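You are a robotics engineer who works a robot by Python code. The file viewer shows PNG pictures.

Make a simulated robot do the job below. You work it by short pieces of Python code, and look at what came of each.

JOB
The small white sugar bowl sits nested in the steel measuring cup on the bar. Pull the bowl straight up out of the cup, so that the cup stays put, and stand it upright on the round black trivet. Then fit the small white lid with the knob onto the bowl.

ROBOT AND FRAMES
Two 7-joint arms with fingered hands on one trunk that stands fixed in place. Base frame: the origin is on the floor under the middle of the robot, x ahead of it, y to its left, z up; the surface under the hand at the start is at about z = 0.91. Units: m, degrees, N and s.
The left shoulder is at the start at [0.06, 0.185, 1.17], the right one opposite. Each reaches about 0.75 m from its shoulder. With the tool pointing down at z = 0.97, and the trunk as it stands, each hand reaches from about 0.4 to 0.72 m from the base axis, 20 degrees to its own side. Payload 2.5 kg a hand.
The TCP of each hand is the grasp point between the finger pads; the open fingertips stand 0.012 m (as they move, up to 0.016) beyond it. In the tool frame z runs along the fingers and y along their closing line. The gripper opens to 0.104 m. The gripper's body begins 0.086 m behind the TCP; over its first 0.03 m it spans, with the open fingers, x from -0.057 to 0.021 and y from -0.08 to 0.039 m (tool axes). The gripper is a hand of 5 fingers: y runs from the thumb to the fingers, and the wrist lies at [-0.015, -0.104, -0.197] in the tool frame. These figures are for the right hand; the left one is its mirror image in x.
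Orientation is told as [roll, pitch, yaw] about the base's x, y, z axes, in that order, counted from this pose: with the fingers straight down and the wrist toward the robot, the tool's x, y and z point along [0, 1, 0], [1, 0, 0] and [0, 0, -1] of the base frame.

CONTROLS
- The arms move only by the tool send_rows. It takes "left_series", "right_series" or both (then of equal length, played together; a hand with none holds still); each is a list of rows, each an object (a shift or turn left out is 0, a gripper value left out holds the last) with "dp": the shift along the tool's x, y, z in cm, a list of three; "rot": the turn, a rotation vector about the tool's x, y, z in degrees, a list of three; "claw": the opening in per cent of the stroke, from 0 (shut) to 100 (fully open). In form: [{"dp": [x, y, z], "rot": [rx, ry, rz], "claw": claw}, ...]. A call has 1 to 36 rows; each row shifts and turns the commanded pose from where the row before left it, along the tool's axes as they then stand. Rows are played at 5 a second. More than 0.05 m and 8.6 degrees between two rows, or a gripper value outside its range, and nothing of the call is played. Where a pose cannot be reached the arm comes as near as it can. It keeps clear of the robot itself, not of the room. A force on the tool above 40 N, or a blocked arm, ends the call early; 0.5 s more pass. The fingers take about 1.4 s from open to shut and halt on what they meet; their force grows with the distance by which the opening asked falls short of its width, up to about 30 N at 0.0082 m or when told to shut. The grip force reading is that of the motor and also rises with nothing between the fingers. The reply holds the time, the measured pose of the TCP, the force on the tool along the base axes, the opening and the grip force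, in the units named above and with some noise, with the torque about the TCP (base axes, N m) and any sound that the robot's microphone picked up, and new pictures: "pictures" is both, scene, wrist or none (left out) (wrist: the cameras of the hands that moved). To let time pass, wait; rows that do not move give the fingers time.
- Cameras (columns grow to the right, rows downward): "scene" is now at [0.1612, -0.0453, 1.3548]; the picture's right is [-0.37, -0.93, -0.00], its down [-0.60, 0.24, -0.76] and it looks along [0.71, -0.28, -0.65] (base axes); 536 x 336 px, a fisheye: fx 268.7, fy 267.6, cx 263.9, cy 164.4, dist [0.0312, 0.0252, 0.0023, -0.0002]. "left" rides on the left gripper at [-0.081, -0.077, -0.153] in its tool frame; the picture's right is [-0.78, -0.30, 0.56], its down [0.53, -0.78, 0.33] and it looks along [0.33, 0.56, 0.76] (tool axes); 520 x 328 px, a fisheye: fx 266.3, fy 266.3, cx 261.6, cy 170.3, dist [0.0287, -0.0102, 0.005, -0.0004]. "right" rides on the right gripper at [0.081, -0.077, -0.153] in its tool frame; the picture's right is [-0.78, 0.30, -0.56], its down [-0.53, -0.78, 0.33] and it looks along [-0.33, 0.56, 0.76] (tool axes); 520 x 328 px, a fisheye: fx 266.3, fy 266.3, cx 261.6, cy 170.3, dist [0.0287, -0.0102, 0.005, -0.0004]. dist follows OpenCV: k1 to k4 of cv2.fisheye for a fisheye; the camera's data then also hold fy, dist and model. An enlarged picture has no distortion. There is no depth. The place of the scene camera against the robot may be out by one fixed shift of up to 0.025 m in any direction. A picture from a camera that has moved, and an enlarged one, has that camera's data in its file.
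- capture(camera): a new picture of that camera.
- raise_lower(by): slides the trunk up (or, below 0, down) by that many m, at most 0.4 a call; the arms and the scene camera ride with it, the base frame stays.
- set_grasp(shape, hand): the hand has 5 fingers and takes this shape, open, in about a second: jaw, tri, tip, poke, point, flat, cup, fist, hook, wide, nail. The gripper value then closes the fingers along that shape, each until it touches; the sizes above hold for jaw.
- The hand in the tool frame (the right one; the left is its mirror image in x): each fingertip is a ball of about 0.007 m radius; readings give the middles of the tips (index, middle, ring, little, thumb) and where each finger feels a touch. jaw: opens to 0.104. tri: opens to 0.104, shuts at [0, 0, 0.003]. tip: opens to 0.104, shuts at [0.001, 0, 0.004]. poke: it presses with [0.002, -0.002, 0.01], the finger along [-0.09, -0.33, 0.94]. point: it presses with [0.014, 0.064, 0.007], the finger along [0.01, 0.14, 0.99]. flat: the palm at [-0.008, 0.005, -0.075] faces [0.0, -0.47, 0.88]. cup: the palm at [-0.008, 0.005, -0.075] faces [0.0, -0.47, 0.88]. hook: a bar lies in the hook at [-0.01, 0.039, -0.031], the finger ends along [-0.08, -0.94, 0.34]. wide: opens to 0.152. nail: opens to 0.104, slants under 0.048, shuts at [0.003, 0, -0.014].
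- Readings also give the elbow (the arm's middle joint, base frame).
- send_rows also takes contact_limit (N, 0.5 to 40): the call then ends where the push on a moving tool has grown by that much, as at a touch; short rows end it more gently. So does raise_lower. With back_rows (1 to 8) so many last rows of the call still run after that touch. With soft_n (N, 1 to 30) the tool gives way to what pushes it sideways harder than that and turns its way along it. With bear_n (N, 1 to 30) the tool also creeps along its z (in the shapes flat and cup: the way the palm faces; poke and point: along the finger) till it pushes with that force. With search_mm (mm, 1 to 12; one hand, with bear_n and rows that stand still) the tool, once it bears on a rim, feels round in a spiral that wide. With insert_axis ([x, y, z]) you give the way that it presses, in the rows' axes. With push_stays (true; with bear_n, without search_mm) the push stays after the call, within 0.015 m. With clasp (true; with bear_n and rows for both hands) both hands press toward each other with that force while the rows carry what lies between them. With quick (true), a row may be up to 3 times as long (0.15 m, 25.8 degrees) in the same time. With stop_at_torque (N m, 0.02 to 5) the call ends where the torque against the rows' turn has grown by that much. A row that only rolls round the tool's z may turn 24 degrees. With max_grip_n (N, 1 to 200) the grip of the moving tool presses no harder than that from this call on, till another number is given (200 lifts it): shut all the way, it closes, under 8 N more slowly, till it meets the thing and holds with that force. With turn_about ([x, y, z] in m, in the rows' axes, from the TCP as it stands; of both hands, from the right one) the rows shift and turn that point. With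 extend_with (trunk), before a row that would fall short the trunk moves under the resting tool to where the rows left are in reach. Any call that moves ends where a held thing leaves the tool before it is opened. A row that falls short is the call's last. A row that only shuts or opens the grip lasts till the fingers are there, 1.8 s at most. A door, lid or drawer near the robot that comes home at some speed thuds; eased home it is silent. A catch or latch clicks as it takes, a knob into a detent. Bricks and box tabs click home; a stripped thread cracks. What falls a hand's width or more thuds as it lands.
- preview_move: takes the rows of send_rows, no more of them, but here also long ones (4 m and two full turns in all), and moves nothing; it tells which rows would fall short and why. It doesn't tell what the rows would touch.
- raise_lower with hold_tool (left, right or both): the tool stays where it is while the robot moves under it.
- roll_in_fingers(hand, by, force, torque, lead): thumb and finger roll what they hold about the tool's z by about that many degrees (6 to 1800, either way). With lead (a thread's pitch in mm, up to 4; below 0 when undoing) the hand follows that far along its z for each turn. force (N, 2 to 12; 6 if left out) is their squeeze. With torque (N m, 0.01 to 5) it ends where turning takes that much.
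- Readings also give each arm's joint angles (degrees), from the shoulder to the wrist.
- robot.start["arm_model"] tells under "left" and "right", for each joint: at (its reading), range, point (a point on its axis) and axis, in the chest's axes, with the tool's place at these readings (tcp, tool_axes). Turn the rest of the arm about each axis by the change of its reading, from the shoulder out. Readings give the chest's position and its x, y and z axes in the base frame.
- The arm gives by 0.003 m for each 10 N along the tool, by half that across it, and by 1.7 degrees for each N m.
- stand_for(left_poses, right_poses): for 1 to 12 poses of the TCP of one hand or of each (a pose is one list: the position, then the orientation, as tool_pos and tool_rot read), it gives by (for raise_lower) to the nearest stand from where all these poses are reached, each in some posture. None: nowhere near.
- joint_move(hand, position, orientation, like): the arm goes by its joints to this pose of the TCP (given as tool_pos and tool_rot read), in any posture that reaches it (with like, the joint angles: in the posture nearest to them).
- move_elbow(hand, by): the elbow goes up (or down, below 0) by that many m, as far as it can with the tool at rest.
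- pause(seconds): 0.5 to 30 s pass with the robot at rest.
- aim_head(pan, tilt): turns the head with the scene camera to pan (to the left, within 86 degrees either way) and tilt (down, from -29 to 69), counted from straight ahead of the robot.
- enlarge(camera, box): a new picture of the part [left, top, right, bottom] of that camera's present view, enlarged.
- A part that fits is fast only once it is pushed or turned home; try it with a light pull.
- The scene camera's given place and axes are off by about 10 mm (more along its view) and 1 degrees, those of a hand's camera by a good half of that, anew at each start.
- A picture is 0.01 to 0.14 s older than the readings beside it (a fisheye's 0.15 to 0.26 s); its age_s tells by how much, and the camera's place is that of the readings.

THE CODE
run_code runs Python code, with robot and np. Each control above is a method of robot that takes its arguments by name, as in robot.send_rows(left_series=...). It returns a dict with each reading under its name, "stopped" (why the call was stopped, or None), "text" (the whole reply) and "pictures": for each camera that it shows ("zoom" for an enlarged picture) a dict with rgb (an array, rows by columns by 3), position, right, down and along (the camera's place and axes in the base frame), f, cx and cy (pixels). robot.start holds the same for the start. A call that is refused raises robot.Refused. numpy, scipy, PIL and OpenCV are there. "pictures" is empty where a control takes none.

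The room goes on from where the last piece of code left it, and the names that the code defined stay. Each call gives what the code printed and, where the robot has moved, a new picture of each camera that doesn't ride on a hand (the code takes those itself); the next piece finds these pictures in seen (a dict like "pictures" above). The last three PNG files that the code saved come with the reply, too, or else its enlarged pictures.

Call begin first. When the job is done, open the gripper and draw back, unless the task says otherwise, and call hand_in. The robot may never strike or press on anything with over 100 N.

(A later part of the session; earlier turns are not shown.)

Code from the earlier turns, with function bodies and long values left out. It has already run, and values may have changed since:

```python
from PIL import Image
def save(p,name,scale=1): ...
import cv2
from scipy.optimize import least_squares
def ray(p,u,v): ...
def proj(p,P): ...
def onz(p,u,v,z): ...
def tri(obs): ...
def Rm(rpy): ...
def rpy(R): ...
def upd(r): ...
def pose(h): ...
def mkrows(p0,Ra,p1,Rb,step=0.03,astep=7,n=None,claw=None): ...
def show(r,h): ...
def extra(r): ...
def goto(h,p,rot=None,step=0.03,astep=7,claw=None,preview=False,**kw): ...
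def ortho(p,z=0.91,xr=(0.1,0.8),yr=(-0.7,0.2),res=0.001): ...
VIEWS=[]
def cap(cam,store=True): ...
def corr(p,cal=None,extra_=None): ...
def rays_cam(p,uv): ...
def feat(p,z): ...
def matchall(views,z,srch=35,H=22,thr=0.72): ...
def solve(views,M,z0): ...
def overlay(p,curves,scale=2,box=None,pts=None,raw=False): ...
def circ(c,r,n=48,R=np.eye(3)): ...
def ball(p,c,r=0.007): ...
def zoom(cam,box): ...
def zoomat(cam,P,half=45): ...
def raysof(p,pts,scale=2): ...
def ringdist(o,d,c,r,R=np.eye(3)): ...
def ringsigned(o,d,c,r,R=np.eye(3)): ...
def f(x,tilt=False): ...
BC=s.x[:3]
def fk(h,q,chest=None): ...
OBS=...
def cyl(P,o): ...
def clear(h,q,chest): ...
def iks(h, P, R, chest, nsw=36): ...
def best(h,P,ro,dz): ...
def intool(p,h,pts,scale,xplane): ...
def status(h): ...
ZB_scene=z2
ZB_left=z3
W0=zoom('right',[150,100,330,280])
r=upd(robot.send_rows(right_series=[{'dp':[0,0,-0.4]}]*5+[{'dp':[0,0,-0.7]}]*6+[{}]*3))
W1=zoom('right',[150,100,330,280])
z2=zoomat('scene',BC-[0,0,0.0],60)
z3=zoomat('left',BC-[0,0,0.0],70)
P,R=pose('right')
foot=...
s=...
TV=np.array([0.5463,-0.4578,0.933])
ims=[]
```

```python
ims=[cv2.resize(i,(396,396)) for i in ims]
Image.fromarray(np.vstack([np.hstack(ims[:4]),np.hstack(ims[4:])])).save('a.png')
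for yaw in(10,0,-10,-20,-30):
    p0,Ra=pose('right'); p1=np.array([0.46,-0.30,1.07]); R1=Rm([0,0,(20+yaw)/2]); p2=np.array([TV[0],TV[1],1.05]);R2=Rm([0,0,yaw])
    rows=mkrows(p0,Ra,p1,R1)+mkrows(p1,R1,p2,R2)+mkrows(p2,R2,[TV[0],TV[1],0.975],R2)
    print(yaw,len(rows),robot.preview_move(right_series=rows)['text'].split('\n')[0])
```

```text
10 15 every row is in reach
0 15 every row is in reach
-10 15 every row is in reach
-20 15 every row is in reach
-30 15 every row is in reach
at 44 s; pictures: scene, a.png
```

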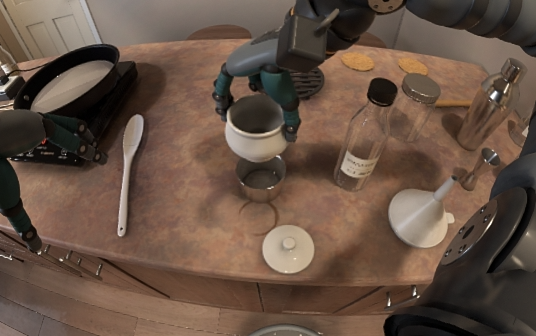

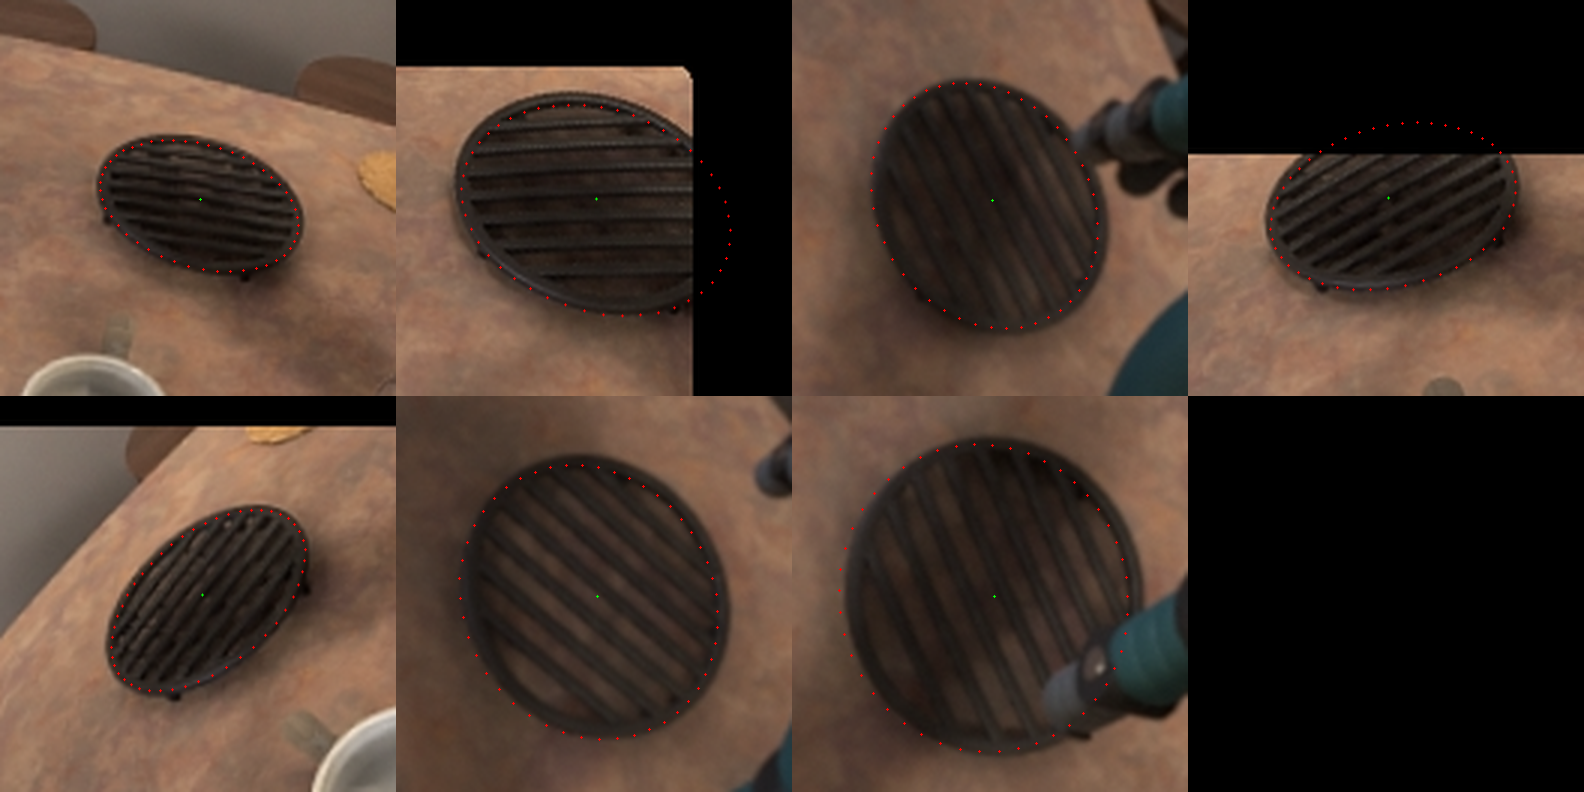

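```python
TV=np.array([0.551,-0.459,0.937])
r=goto('right',[0.46,-0.30,1.075],[0,0,5],step=0.015); status('right')
r=goto('right',[0.51,-0.38,1.075],[0,0,-8],step=0.015); status('right')
upd(robot.aim_head(pan=-45,tilt=38)); upd(robot.pause(seconds=0.5))
ZT1=zoomat('scene',TV,50); ZT2=zoomat('left',TV,50)
overlay(ZT1,[circ(TV,0.088),TV[None]],2).save('a.png'); overlay(ZT2,[circ(TV,0.088),TV[None]],2).save('b.png')
save(cap('right',False),'c.png',2)
```

```text
right pos [0.4598, -0.3007, 1.0727] rot [-0.2, 0.0, 4.9] F [-0.3, 0.1, -2.9] T [0.0, 0.01, 0.02] w 0.0762 gf 14.0 stopped None
    right_touch: [[0.008, 0.0391, 0.0044], [-0.0088, 0.0395, 0.0054], -, -, [-0.0019, -0.043, 0.0043]]
    right joints allow a turn about the tool's z of: [120.0, -110.0]
right q [-17.6, 117.2, 22.3, 108.9, 97.9, -50.5, 29.0] elbow [0.1166, -0.4226, 1.2902] chest [0.0031, -0.0007, 1.1696] clear (np.float64(0.09526514426433234), 'bottle', 2)
right pos [0.51, -0.38, 1.0769] rot [-0.2, -0.2, -7.9] F [-0.2, 0.0, -2.8] T [-0.01, -0.03, -0.02] w 0.0762 gf 14.2 stopped None
    right_touch: [[0.0085, 0.0388, 0.0048], [-0.0091, 0.0391, 0.0058], -, -, [-0.0011, -0.0436, 0.0034]]
    right joints allow a turn about the tool's z of: [100.0, -70.0]
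right q [-28.2, 121.8, 24.2, 88.4, 102.6, -49.0, 25.6] elbow [0.1465, -0.4117, 1.2956] chest [0.0035, -0.0011, 1.1696] clear (np.float64(0.11369270054995008), 'bottle', 1)
at 51 s; pictures: scene, a.png, b.png, c.png
```

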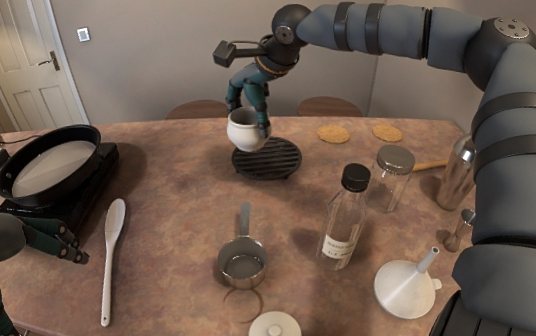

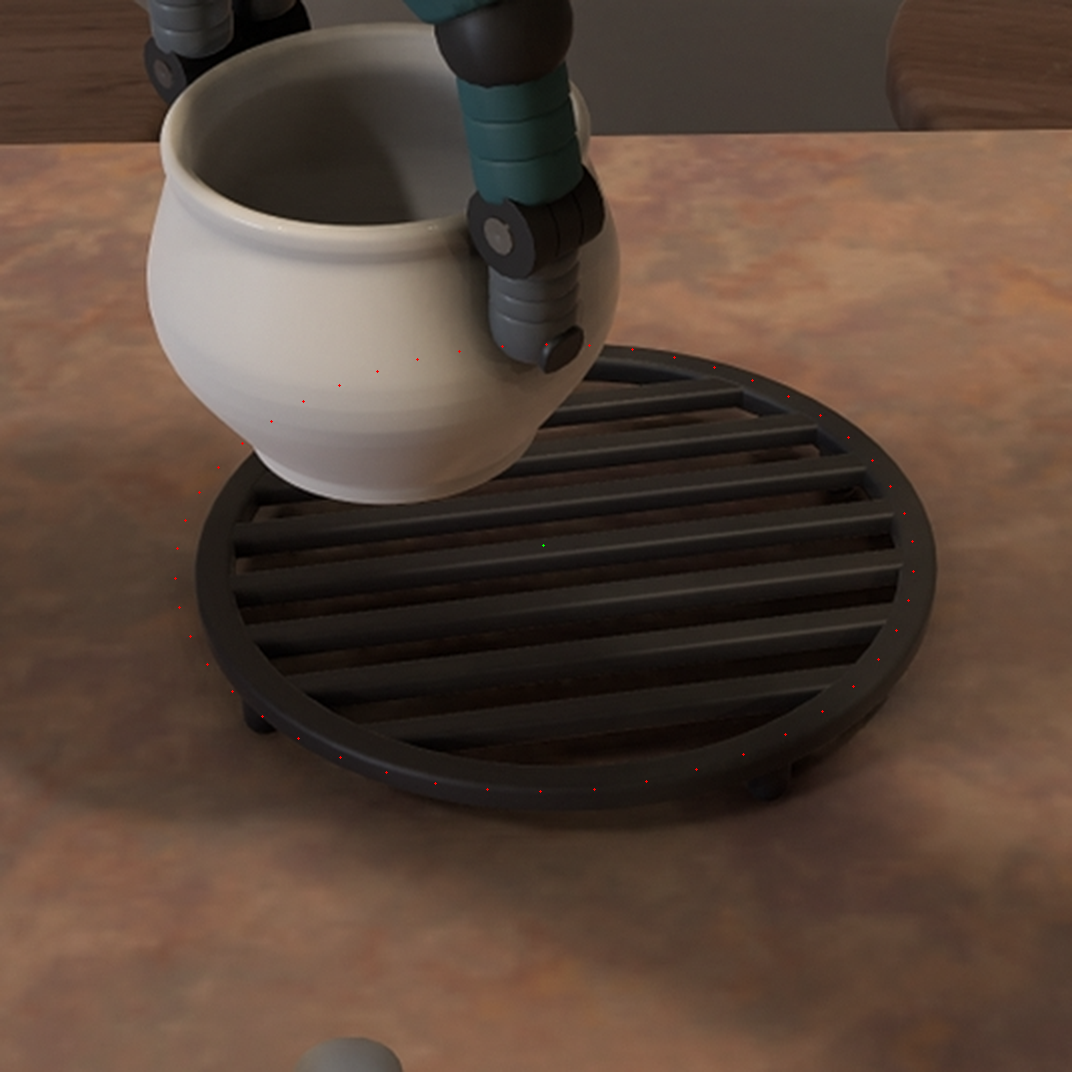

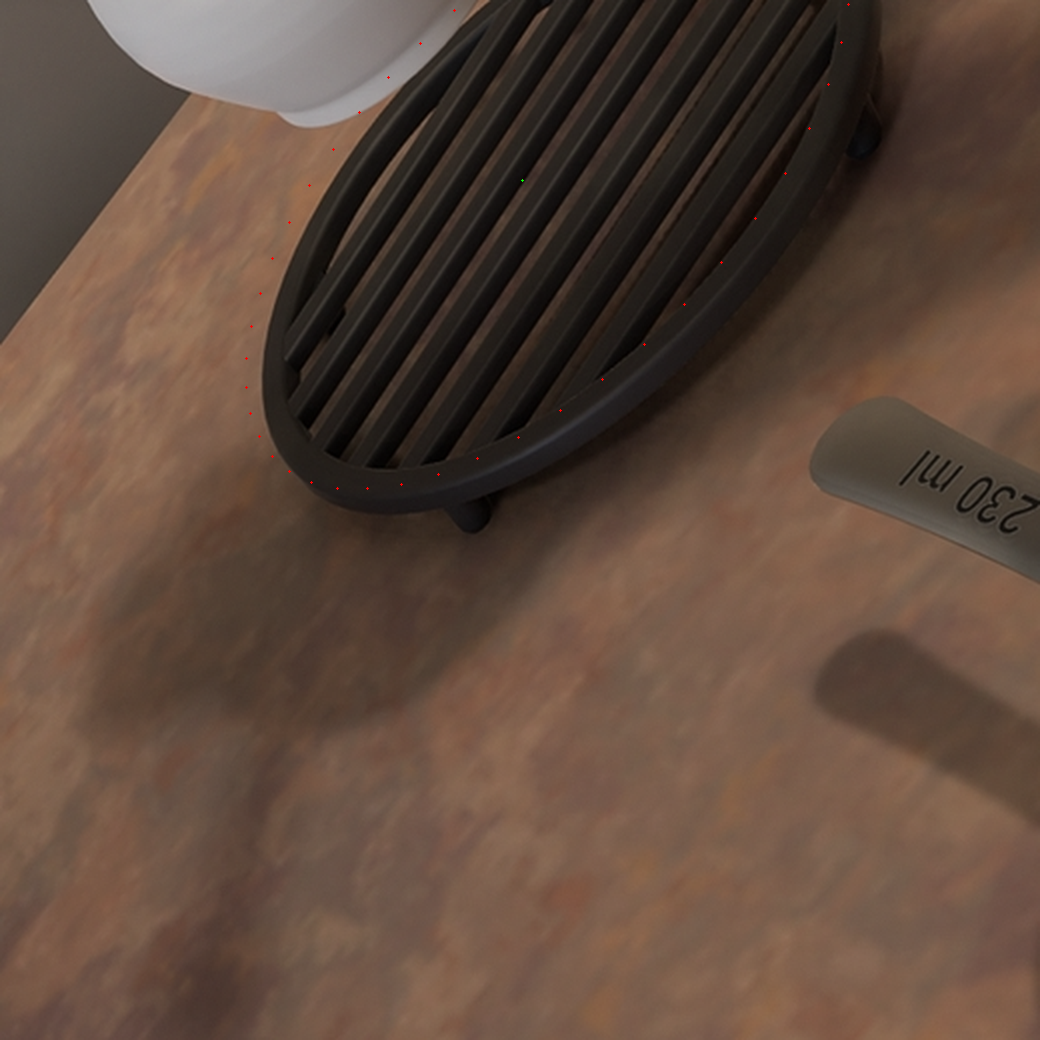

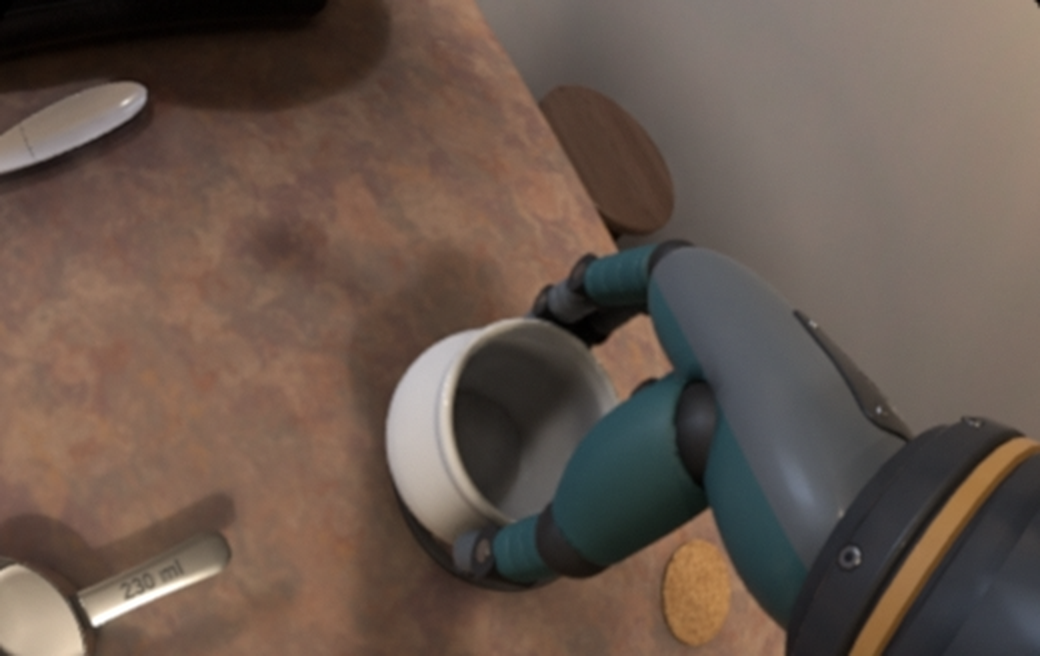

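```python
TV=np.array([0.548,-0.461,0.934])
r=goto('right',[TV[0]+0.001,TV[1],1.05],[0,0,-12],step=0.015); status('right')
r=goto('right',[TV[0]+0.001,TV[1],1.005],[0,0,-12],step=0.01); status('right')
upd(robot.pause(seconds=0.5)); P,R=pose('right')
z1=zoomat('scene',TV+[0,0,0.04],50); z2=zoomat('right',TV+[0,0,0.02],90)
overlay(z1,[circ(TV,0.088),TV[None],circ(P-[0,0,0.047],0.028),circ(P+[0,0,0.018],0.037)],2).save('a.png'); overlay(z2,[circ(TV,0.088),TV[None],circ(P-[0,0,0.047],0.028),circ(P+[0,0,0.018],0.037)],2).save('b.png')
```

```text
right pos [0.5483, -0.4594, 1.0498] rot [0.0, 0.2, -12.0] F [0.4, 0.4, -1.8] T [0.0, 0.01, 0.03] w 0.0761 gf 14.4 stopped None
    right_touch: [[0.0081, 0.0388, 0.0048], [-0.0092, 0.0388, 0.0057], -, -, [-0.0011, -0.0432, 0.0042]]
    right joints allow a turn about the tool's z of: [70.0, -30.0]
right q [-47.2, 124.0, 32.4, 62.2, 115.0, -47.3, 6.7] elbow [0.1886, -0.403, 1.268] chest [0.0036, -0.0012, 1.1696] clear (np.float64(0.08883038781187386), 'bottle', 0)
right pos [0.55, -0.4625, 1.0062] rot [0.0, 0.2, -12.0] F [0.0, 0.2, -1.9] T [0.0, 0.0, -0.05] w 0.0758 gf 14.0 stopped None
    right_touch: [[0.0076, 0.0386, 0.005], [-0.0084, 0.0384, 0.0055], -, -, [-0.0005, -0.0425, 0.0042]]
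    right joints allow a turn about the tool's z of: [70.0, -30.0]
right q [-52.4, 122.7, 31.8, 64.0, 114.0, -40.7, 7.9] elbow [0.1902, -0.4078, 1.2509] chest [0.0052, -0.0015, 1.1706] clear (np.float64(0.07572675469542857), 'bottle', 1)
at 55 s; pictures: scene, a.png, b.png
```

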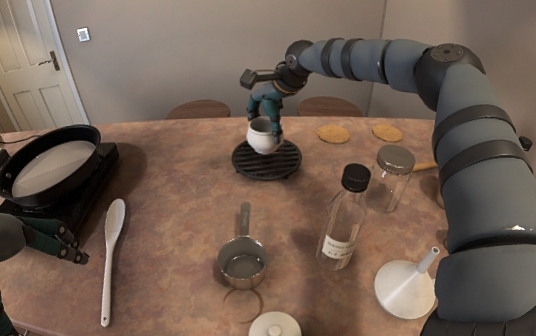

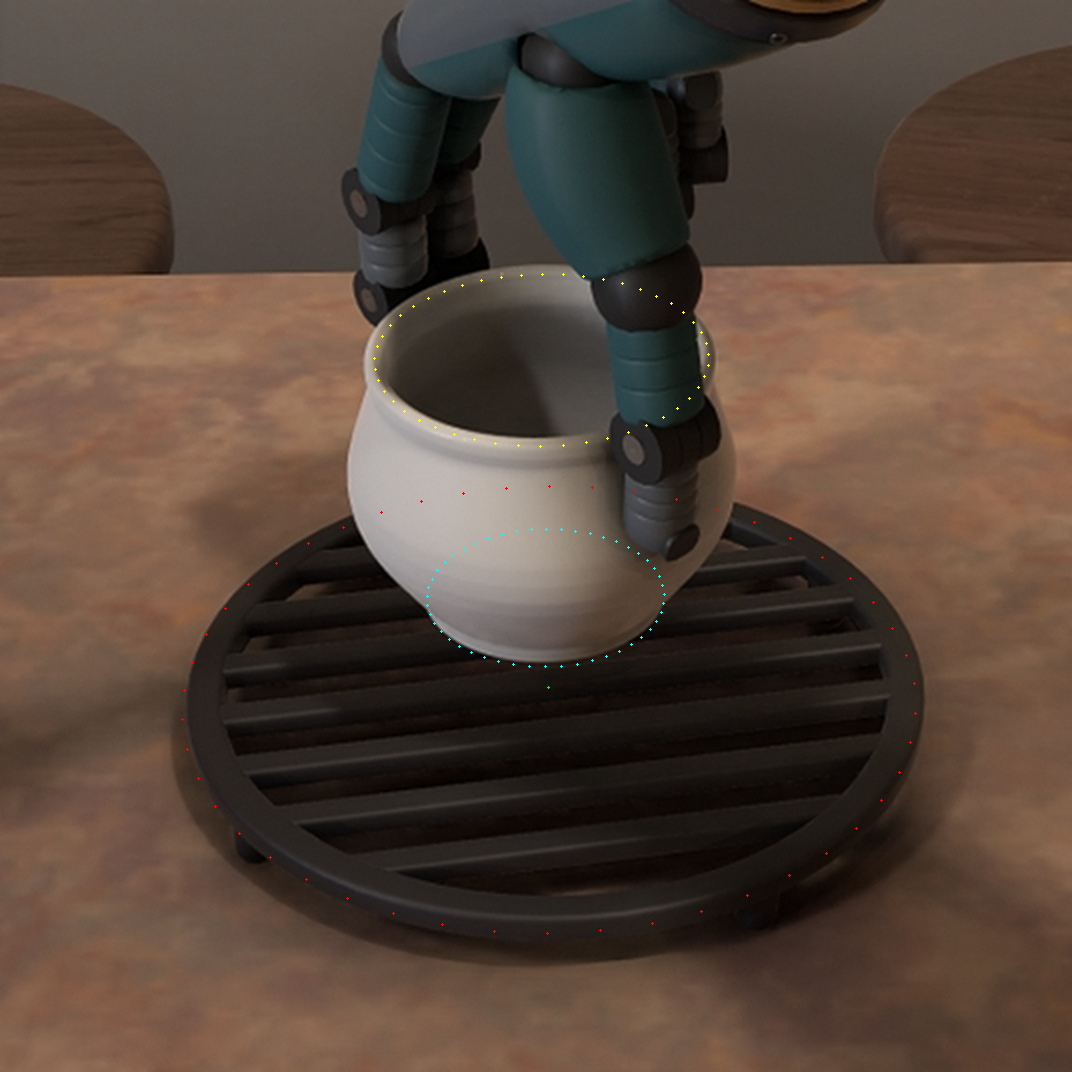

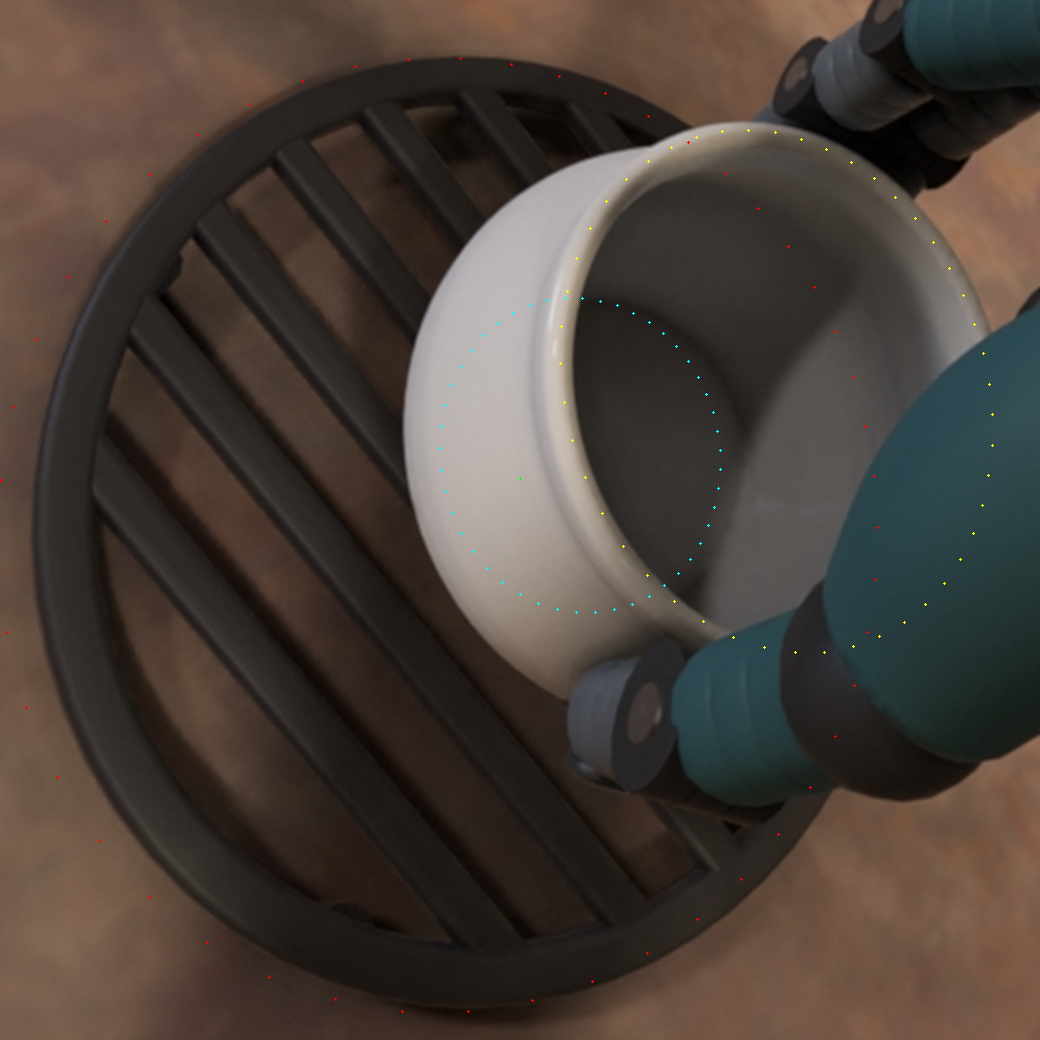

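```python
pts=raysof(z1,[(187,705),(230,597),(330,523),(760,514),(880,598),(923,695),(560,937),(330,895),(800,880)])+raysof(z2,[(470,57),(300,87),(150,208),(50,400),(35,550),(100,778),(250,935),(470,1005),(700,918),(640,92)])
s=least_squares(lambda x:np.array([ringsigned(o,d,x[:3],x[3])-0.004 for o,d in pts])*1000,[*TV,0.083],x_scale=0.001,diff_step=1e-4); print(s.x,s.fun.round(1))
TC=s.x[:3].copy()
if np.linalg.norm(TC[:2]-TV[:2])<0.012:
    r=goto('right',[TC[0]+0.001,TC[1],0.997],[0,0,-12],step=0.004,contact_limit=3)
    if not r['stopped']:
        r=upd(robot.send_rows(right_series=[{'dp':[0,0,0.1]}]*25,contact_limit=2.5)); show(r,'right'); extra(r)
    r=upd(robot.pause(seconds=0.6)); show(r,'right'); extra(r); status('right')
    z1=zoomat('scene',TV+[0,0,0.04],50); save(z1,'a.png',2)
```

```text
[ 0.5518 -0.467   0.9294  0.0857] [-0.1  0.6  0.7 -0.3 -0.8 -0.4 -0.2  0.5  0.3 -0.6  0.2 -0.9 -0.5 -0.3
  0.1  0.2  1.3 -0.4  0.8]
right pos [0.5517, -0.4656, 0.996] rot [0.2, -0.3, -12.0] F [-0.5, -0.3, -2.7] T [0.03, 0.01, -0.01] w 0.0758 gf 13.9 stopped None
    right_touch: [[0.0082, 0.0393, 0.0047], [-0.0076, 0.0394, 0.0053], -, -, [-0.0005, -0.0421, 0.0045]]
    right joints allow a turn about the tool's z of: [70.0, -20.0]
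right pos [0.5523, -0.4658, 0.9788] rot [0.2, -0.1, -12.0] F [-0.8, 0.2, -0.9] T [0.02, 0.03, -0.01] w 0.0757 gf 14.3 stopped stopped in row 22 (right hand): the force on the tool changed by as much as was asked; the commanded pose now lies on the row's line, as far along as the tool got
    right_touch: [[0.0076, 0.0395, 0.005], [-0.0081, 0.0386, 0.005], -, -, [0.0002, -0.0436, 0.0043]]
    right joints allow a turn about the tool's z of: [70.0, -20.0]
    stopped in row 22 (right hand): the force on the tool changed by as much as was asked; the commanded pose now lies on the row's line, as far along as the tool got
right pos [0.5525, -0.4659, 0.9789] rot [0.2, -0.2, -12.0] F [-0.1, -0.3, -0.4] T [0.01, 0.01, 0.01] w 0.0757 gf 13.9 stopped None
    left_mean force: [0.18, -0.2, 0.03]
    right_mean force: [0.1, 0.04, -1.18]
    right_touch: [[0.0077, 0.0385, 0.005], [-0.0071, 0.0391, 0.0047], -, -, [-0.0002, -0.0426, 0.0047]]
right q [-57.6, 122.4, 32.8, 62.7, 115.1, -36.4, 6.8] elbow [0.1991, -0.4066, 1.2387] chest [0.0051, -0.0014, 1.1706] clear (np.float64(0.06059760252639895), 'bottle', 1)
at 62 s; pictures: scene, a.png
```

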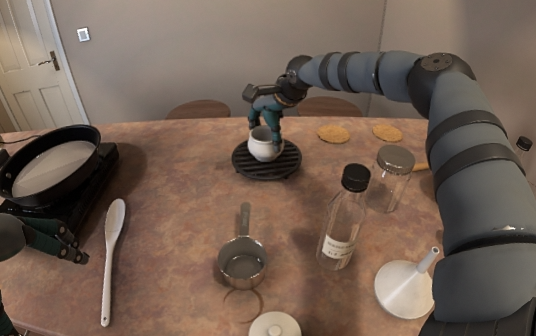

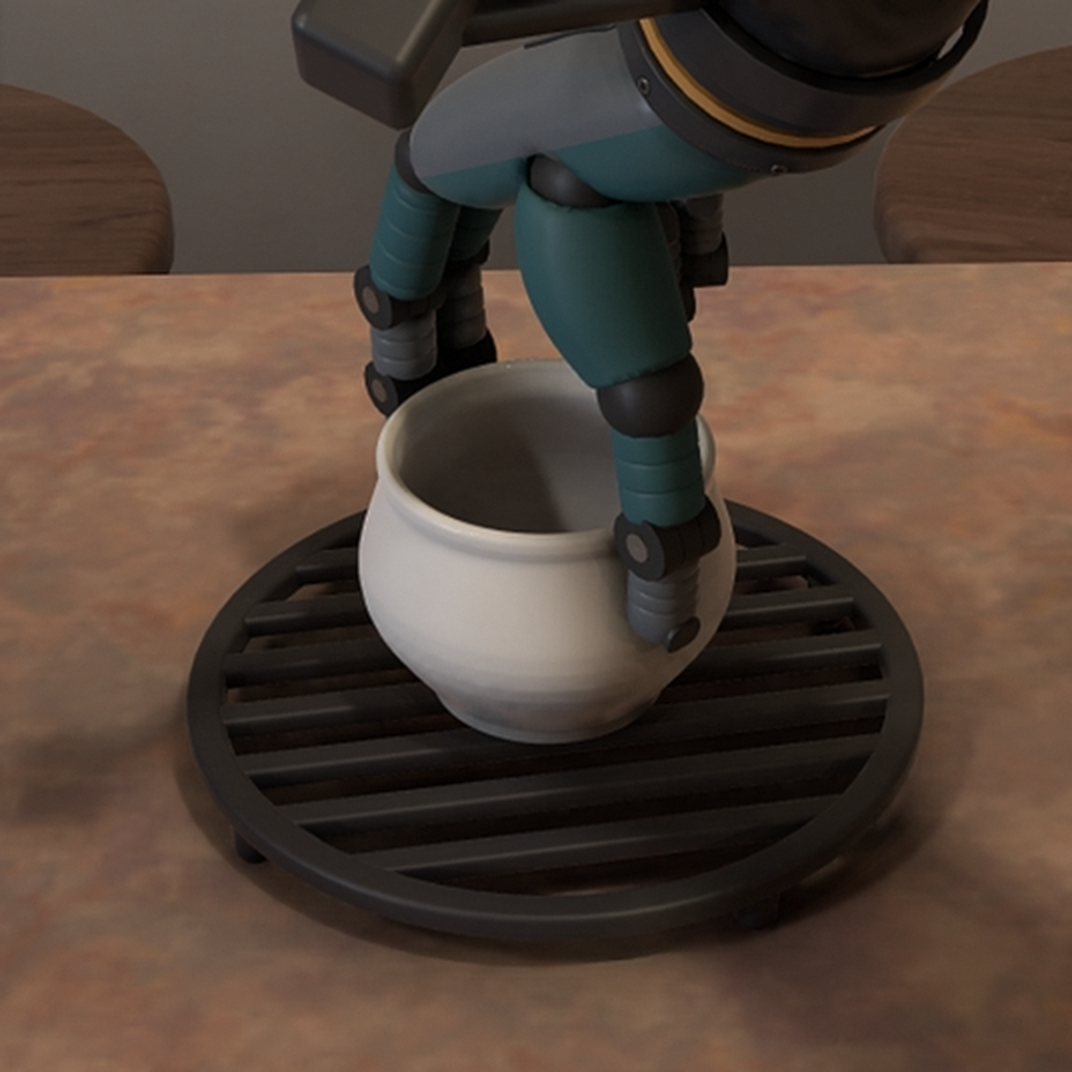

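```python
for i in range(4):
    r=upd(robot.send_rows(right_series=[{'dp':[0,0,0.05]},{},{},{},{}])); print(r['right_tool_pos'],r['right_mean force'])
    if r['right_mean force'][2]>0: break
if r['right_mean force'][2]>0:
    PB=pose('right')
    r=upd(robot.send_rows(right_series=[{'claw':c} for c in(74,78,82,86,92,100)]+[{}]*2)); show(r,'right'); extra(r)
    r=upd(robot.send_rows(right_series=[{'dp':[0,0,-0.6]}]*8,contact_limit=4)); show(r,'right'); extra(r)
    upd(robot.pause(seconds=0.5))
    z1=zoomat('scene',TV+[0,0,0.04],50); save(z1,'a.png',2)
```

```text
[0.5524, -0.4653, 0.9788] [0.34, -0.53, -0.68]
[0.5523, -0.4653, 0.9787] [0.86, -0.22, 0.23]
right pos [0.5525, -0.4655, 0.9762] rot [0.2, -0.4, -12.0] F [0.4, -0.6, 0.0] T [0.0, 0.0, -0.01] w 0.1036 gf 0.0 stopped None
    left_mean force: [-0.12, -0.03, -0.02]
    right_mean force: [0.11, -0.01, 0.27]
    right joints allow a turn about the tool's z of: [70.0, -20.0]
right pos [0.5518, -0.4663, 1.0249] rot [0.2, -0.4, -12.0] F [0.8, 0.2, 0.1] T [-0.03, 0.02, 0.01] w 0.1036 gf 0.1 stopped None
    right joints allow a turn about the tool's z of: [70.0, -30.0]
at 69 s; pictures: scene, a.png
```

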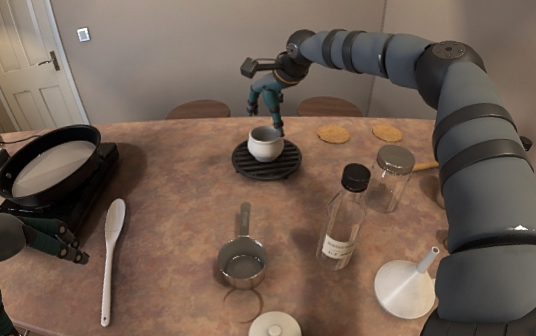

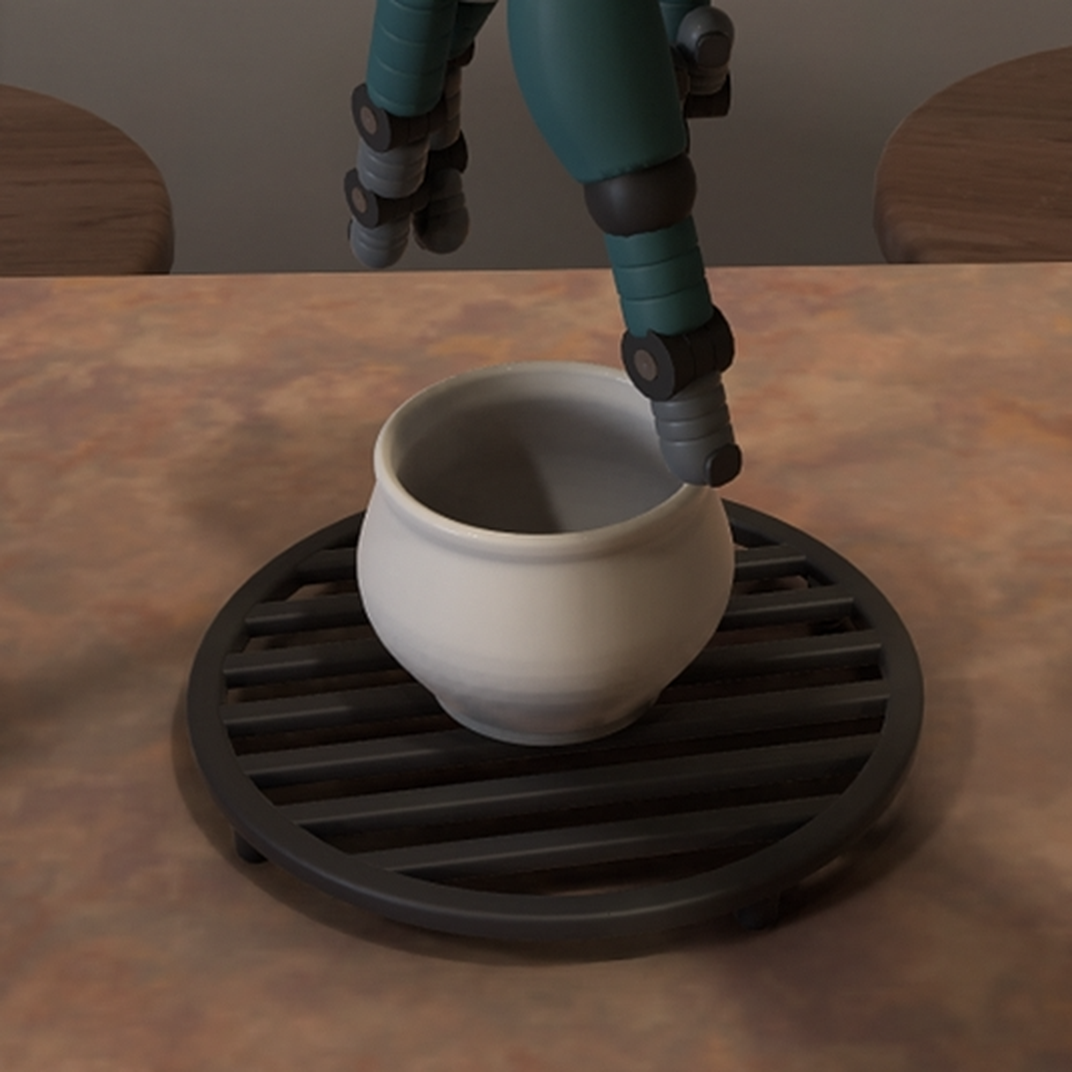

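```python
BT=np.array([0.552,-0.4655,0.9965])
RB1=zoomat('right',BT,70); overlay(RB1,[circ(BT,0.037)],2).save('a.png')
r=goto('right',[0.552,-0.466,1.09],[0,0,-12],step=0.02); upd(robot.pause(seconds=0.5))
RB2=zoomat('right',BT,55); overlay(RB2,[circ(BT,0.037)],2).save('b.png')
OBS['cup']=(0.355,-0.213,0.967,0.042)
LID=np.array([0.2375,-0.168,0.942])
for h in('right','left'):
  for dz in(-0.1,0,0.1):
    for yaw in range(-180,180,30):
        b=best(h,LID,[0,0,yaw],dz)
        if b is not None and b[3][0]>0.01: print(h,dz,yaw,(b[1].round(0),round(b[2]),round(b[3][0],3),b[3][1:],b[4].round(2)))
```

```text
right pos [0.5518, -0.4655, 1.0903] rot [-0.2, 0.1, -12.0] F [-0.1, -0.1, 0.1] T [0.0, -0.02, 0.01] w 0.1036 gf 0.1 stopped None
    right joints allow a turn about the tool's z of: [70.0, -30.0]
right -0.1 -180 (array([ 140.,   42., -134.,  121.,  -30.,   89.,   54.]), 13, np.float64(0.019), ('cup', 4), array([ 0.21, -0.35,  1.22]))
right -0.1 -150 (array([ 140.,   32., -130.,  124.,  -35.,   93.,   34.]), 17, np.float64(0.045), ('cup', 4), array([ 0.22, -0.31,  1.24]))
right -0.1 -120 (array([ 145.,   25., -127.,  131.,  -42.,   92.,   15.]), 13, np.float64(0.064), ('cup', 2), array([ 0.22, -0.28,  1.27]))
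right -0.1 -90 (array([ 166.,    9., -136.,  141.,  -43.,   73.,  -17.]), 3, np.float64(0.065), ('cup', 4), array([ 0.14, -0.21,  1.33]))
right -0.1 120 (array([ -9., 136.,   7., 129., -12.,  62.,  74.]), 11, np.float64(0.012), ('bottle', 1), array([ 0.11, -0.37,  1.26]))
right 0 -180 (array([ 117.,   44., -130.,  123.,  -49.,   80.,   59.]), 17, np.float64(0.019), ('cup', 4), array([ 0.25, -0.36,  1.25]))
right 0 -150 (array([ 118.,   33., -129.,  126.,  -54.,   84.,   43.]), 18, np.float64(0.046), ('cup', 4), array([ 0.27, -0.32,  1.27]))
right 0 -120 (array([ 127.,   18., -135.,  133.,  -58.,   77.,   25.]), 11, np.float64(0.064), ('cup', 2), array([ 0.28, -0.25,  1.32]))
right 0 -90 (array([ 149.,  -10., -145.,  143.,  -56.,   48.,    1.]), 1, np.float64(0.065), ('cup', 4), array([ 0.21, -0.12,  1.39]))
right 0 120 (array([-31., 137.,   5., 131., -18.,  42.,  65.]), 10, np.float64(0.022), ('bottle', 1), array([ 0.18, -0.37,  1.33]))
right 0 150 (array([ -50.,  130.,   33.,  125.,  141.,  -64., -111.]), 16, np.float64(0.011), ('bottle', 3), array([ 0.21, -0.38,  1.28]))
right 0.1 -180 (array([  98.,   41., -131.,  116.,  -63.,   70.,   58.]), 16, np.float64(0.019), ('cup', 4), array([ 0.27, -0.35,  1.29]))
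right 0.1 -150 (array([  91.,   35., -123.,  119.,  -75.,   85.,   48.]), 24, np.float64(0.046), ('cup', 4), array([ 0.29, -0.32,  1.26]))
right 0.1 -120 (array([  93.,   26., -126.,  125.,  -85.,   89.,   37.]), 19, np.float64(0.064), ('cup', 2), array([ 0.31, -0.29,  1.27]))
right 0.1 -90 (array([ 100.,   13., -136.,  134.,  -96.,   84.,   28.]), 10, np.float64(0.065), ('cup', 4), array([ 0.32, -0.23,  1.3 ]))
right 0.1 -60 (array([ -26.,   -3.,  -31.,  144.,  124.,  108., -119.]), 0, np.float64(0.031), ('cup', 4), array([-0.04, -0.16,  1.02]))
right 0.1 60 (array([-56., 144., -13., 142., 122.,  35., -45.]), 2, np.float64(0.027), ('bottle', 1), array([ 0.25, -0.35,  1.38]))
right 0.1 120 (array([-58., 138.,  10., 124., -20.,  28.,  57.]), 8, np.float64(0.025), ('bottle', 1), array([ 0.24, -0.36,  1.36]))
right 0.1 150 (array([  87.,   58., -117.,  118.,  114.,  -68., -103.]), 26, np.float64(0.011), ('bottle', 3), array([ 0.22, -0.4 ,  1.25]))
left -0.1 -180 (array([104., -21., -90.,  63., 140., -95., -94.]), 2, np.float64(0.019), ('cup', 4), array([0.3 , 0.07, 1.13]))
left -0.1 -150 (array([104.,  -8., -90.,  82., -42.,  72., 115.]), 15, np.float64(0.036), ('cup', 2), array([0.32, 0.13, 1.14]))
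left -0.1 -120 (array([ 99.,   1., -84.,  99., -66.,  60., 157.]), 15, np.float64(0.039), ('cup', 2), array([0.33, 0.17, 1.11]))
left -0.1 -90 (array([ 118.,    3.,  -96.,  113.,  -80.,   41., -157.]), 15, np.float64(0.02), ('cup', 4), array([0.3 , 0.18, 1.19]))
left 0 -180 (array([ 86., -21., -93.,  65., 124., -90., -95.]), 2, np.float64(0.019), ('cup', 4), array([0.3 , 0.07, 1.15]))
left 0 -150 (array([ 81.,  -8., -87.,  83., -68.,  75., 118.]), 15, np.float64(0.036), ('cup', 2), array([0.32, 0.13, 1.13]))
left 0 -120 (array([ 89.,   1., -96., 101., -77.,  50., 155.]), 17, np.float64(0.039), ('cup', 2), array([0.33, 0.17, 1.16]))
left 0 -90 (array([ 115.,   -5., -115.,  115., -105.,   24., -137.]), 18, np.float64(0.02), ('cup', 4), array([0.31, 0.15, 1.28]))
left 0.1 -180 (array([  67.,  -23.,  -93.,   56.,  106.,  -90., -102.]), 0, np.float64(0.019), ('cup', 4), array([0.28, 0.06, 1.18]))
left 0.1 -150 (array([ 63.,  -9., -88.,  76., -83.,  75., 110.]), 14, np.float64(0.036), ('cup', 2), array([0.29, 0.12, 1.15]))
left 0.1 -120 (array([  78.,   -1., -106.,   94.,  -85.,   42.,  149.]), 22, np.float64(0.039), ('cup', 2), array([0.32, 0.16, 1.21]))
left 0.1 -90 (array([  94.,   -7., -123.,  108., -131.,   27., -128.]), 16, np.float64(0.02), ('cup', 4), array([0.33, 0.14, 1.28]))
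left 0.1 0 (array([  10.,  -20.,  -80.,   99.,  148.,  110., -114.]), 3, np.float64(0.015), ('cup', 4), array([0.11, 0.08, 1.03]))
at 71 s; pictures: scene, a.png, b.png
```

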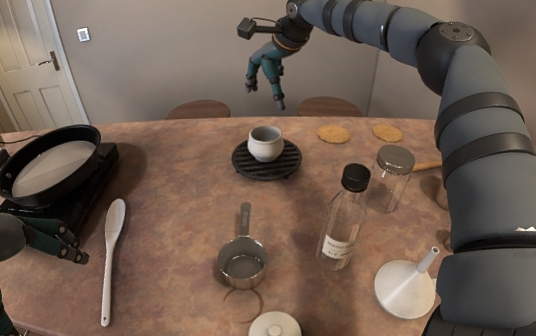

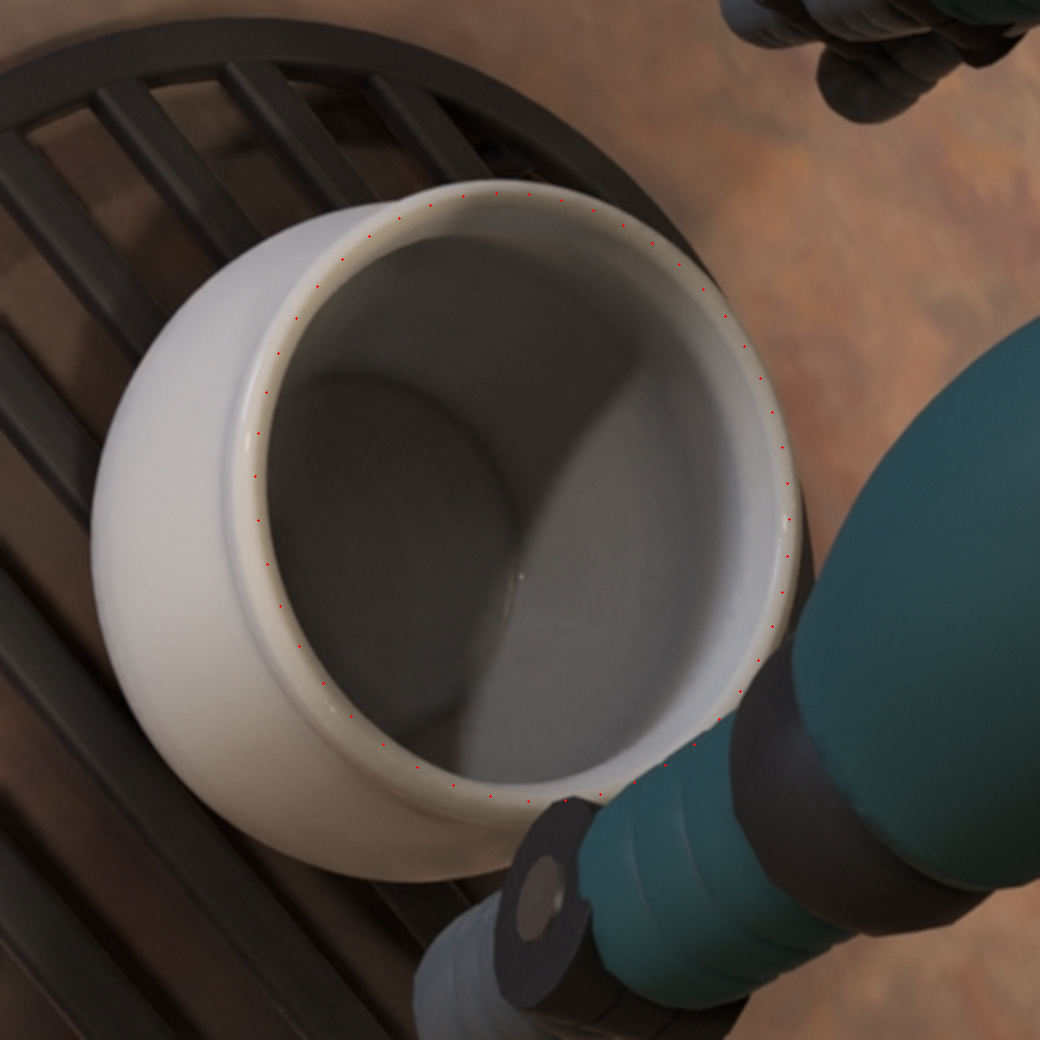

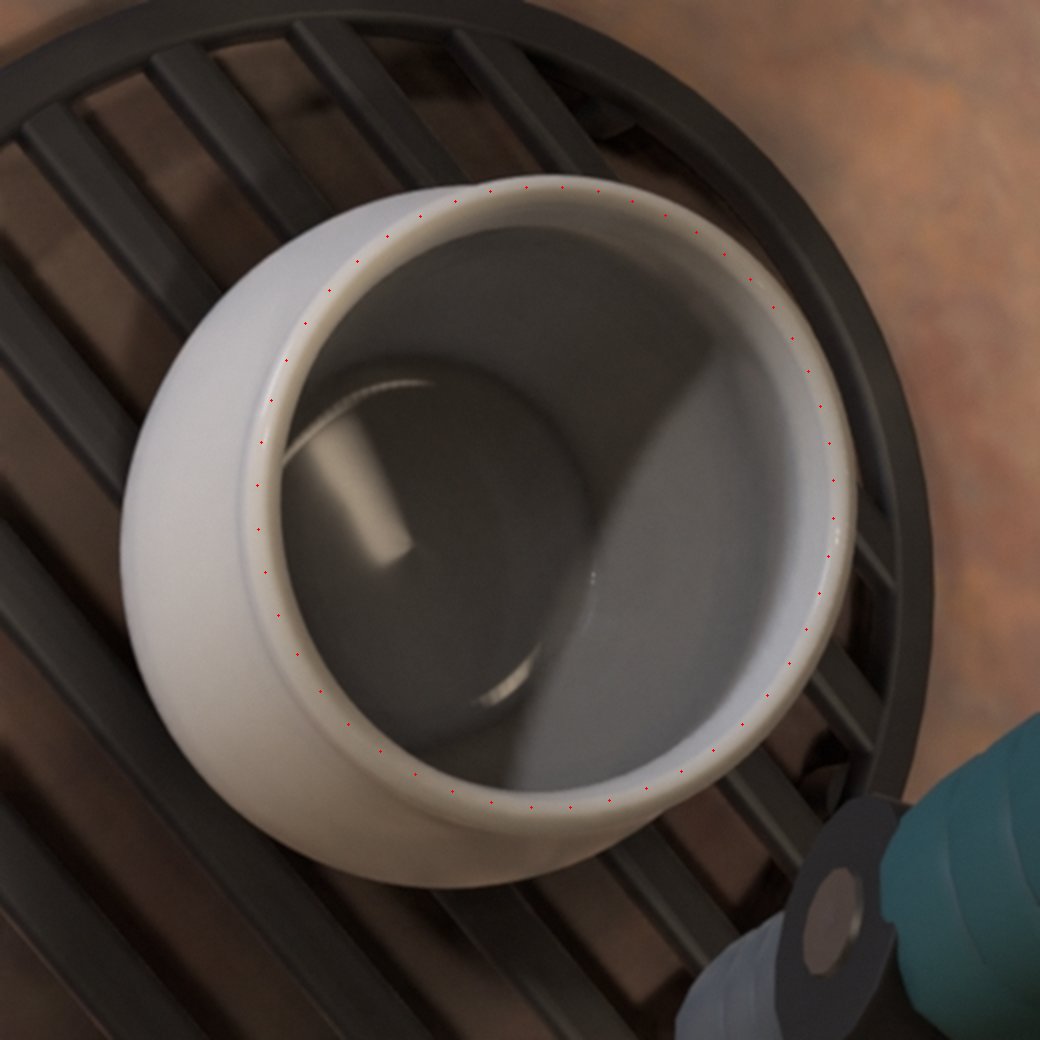

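```python
upd(robot.aim_head(pan=-45,tilt=60)); upd(robot.pause(seconds=0.5))
LZ1=zoomat('left',LID-[0,0,0.015],38)
LZ2=zoomat('scene',LID-[0,0,0.015],38)
upd(robot.set_grasp(shape='tri',hand='left'))
goto('left',[0.27,-0.10,1.06],[0,0,-110],preview=True)
for z,n in((LZ1,'a'),(LZ2,'b')): overlay(z,[circ([LID[0],LID[1],0.922],0.04),circ([LID[0],LID[1],0.944],0.009,24)],2).save(n+'.png')
```

```text
every row is in reach
left fingertips at the last pose, as now bent (base frame): [[0.242, -0.151, 1.056], [0.258, -0.157, 1.055], [0.296, -0.1, 1.11], [0.308, -0.103, 1.115], [0.29, -0.043, 1.057]]
at 74 s; pictures: scene, a.png, b.png
```

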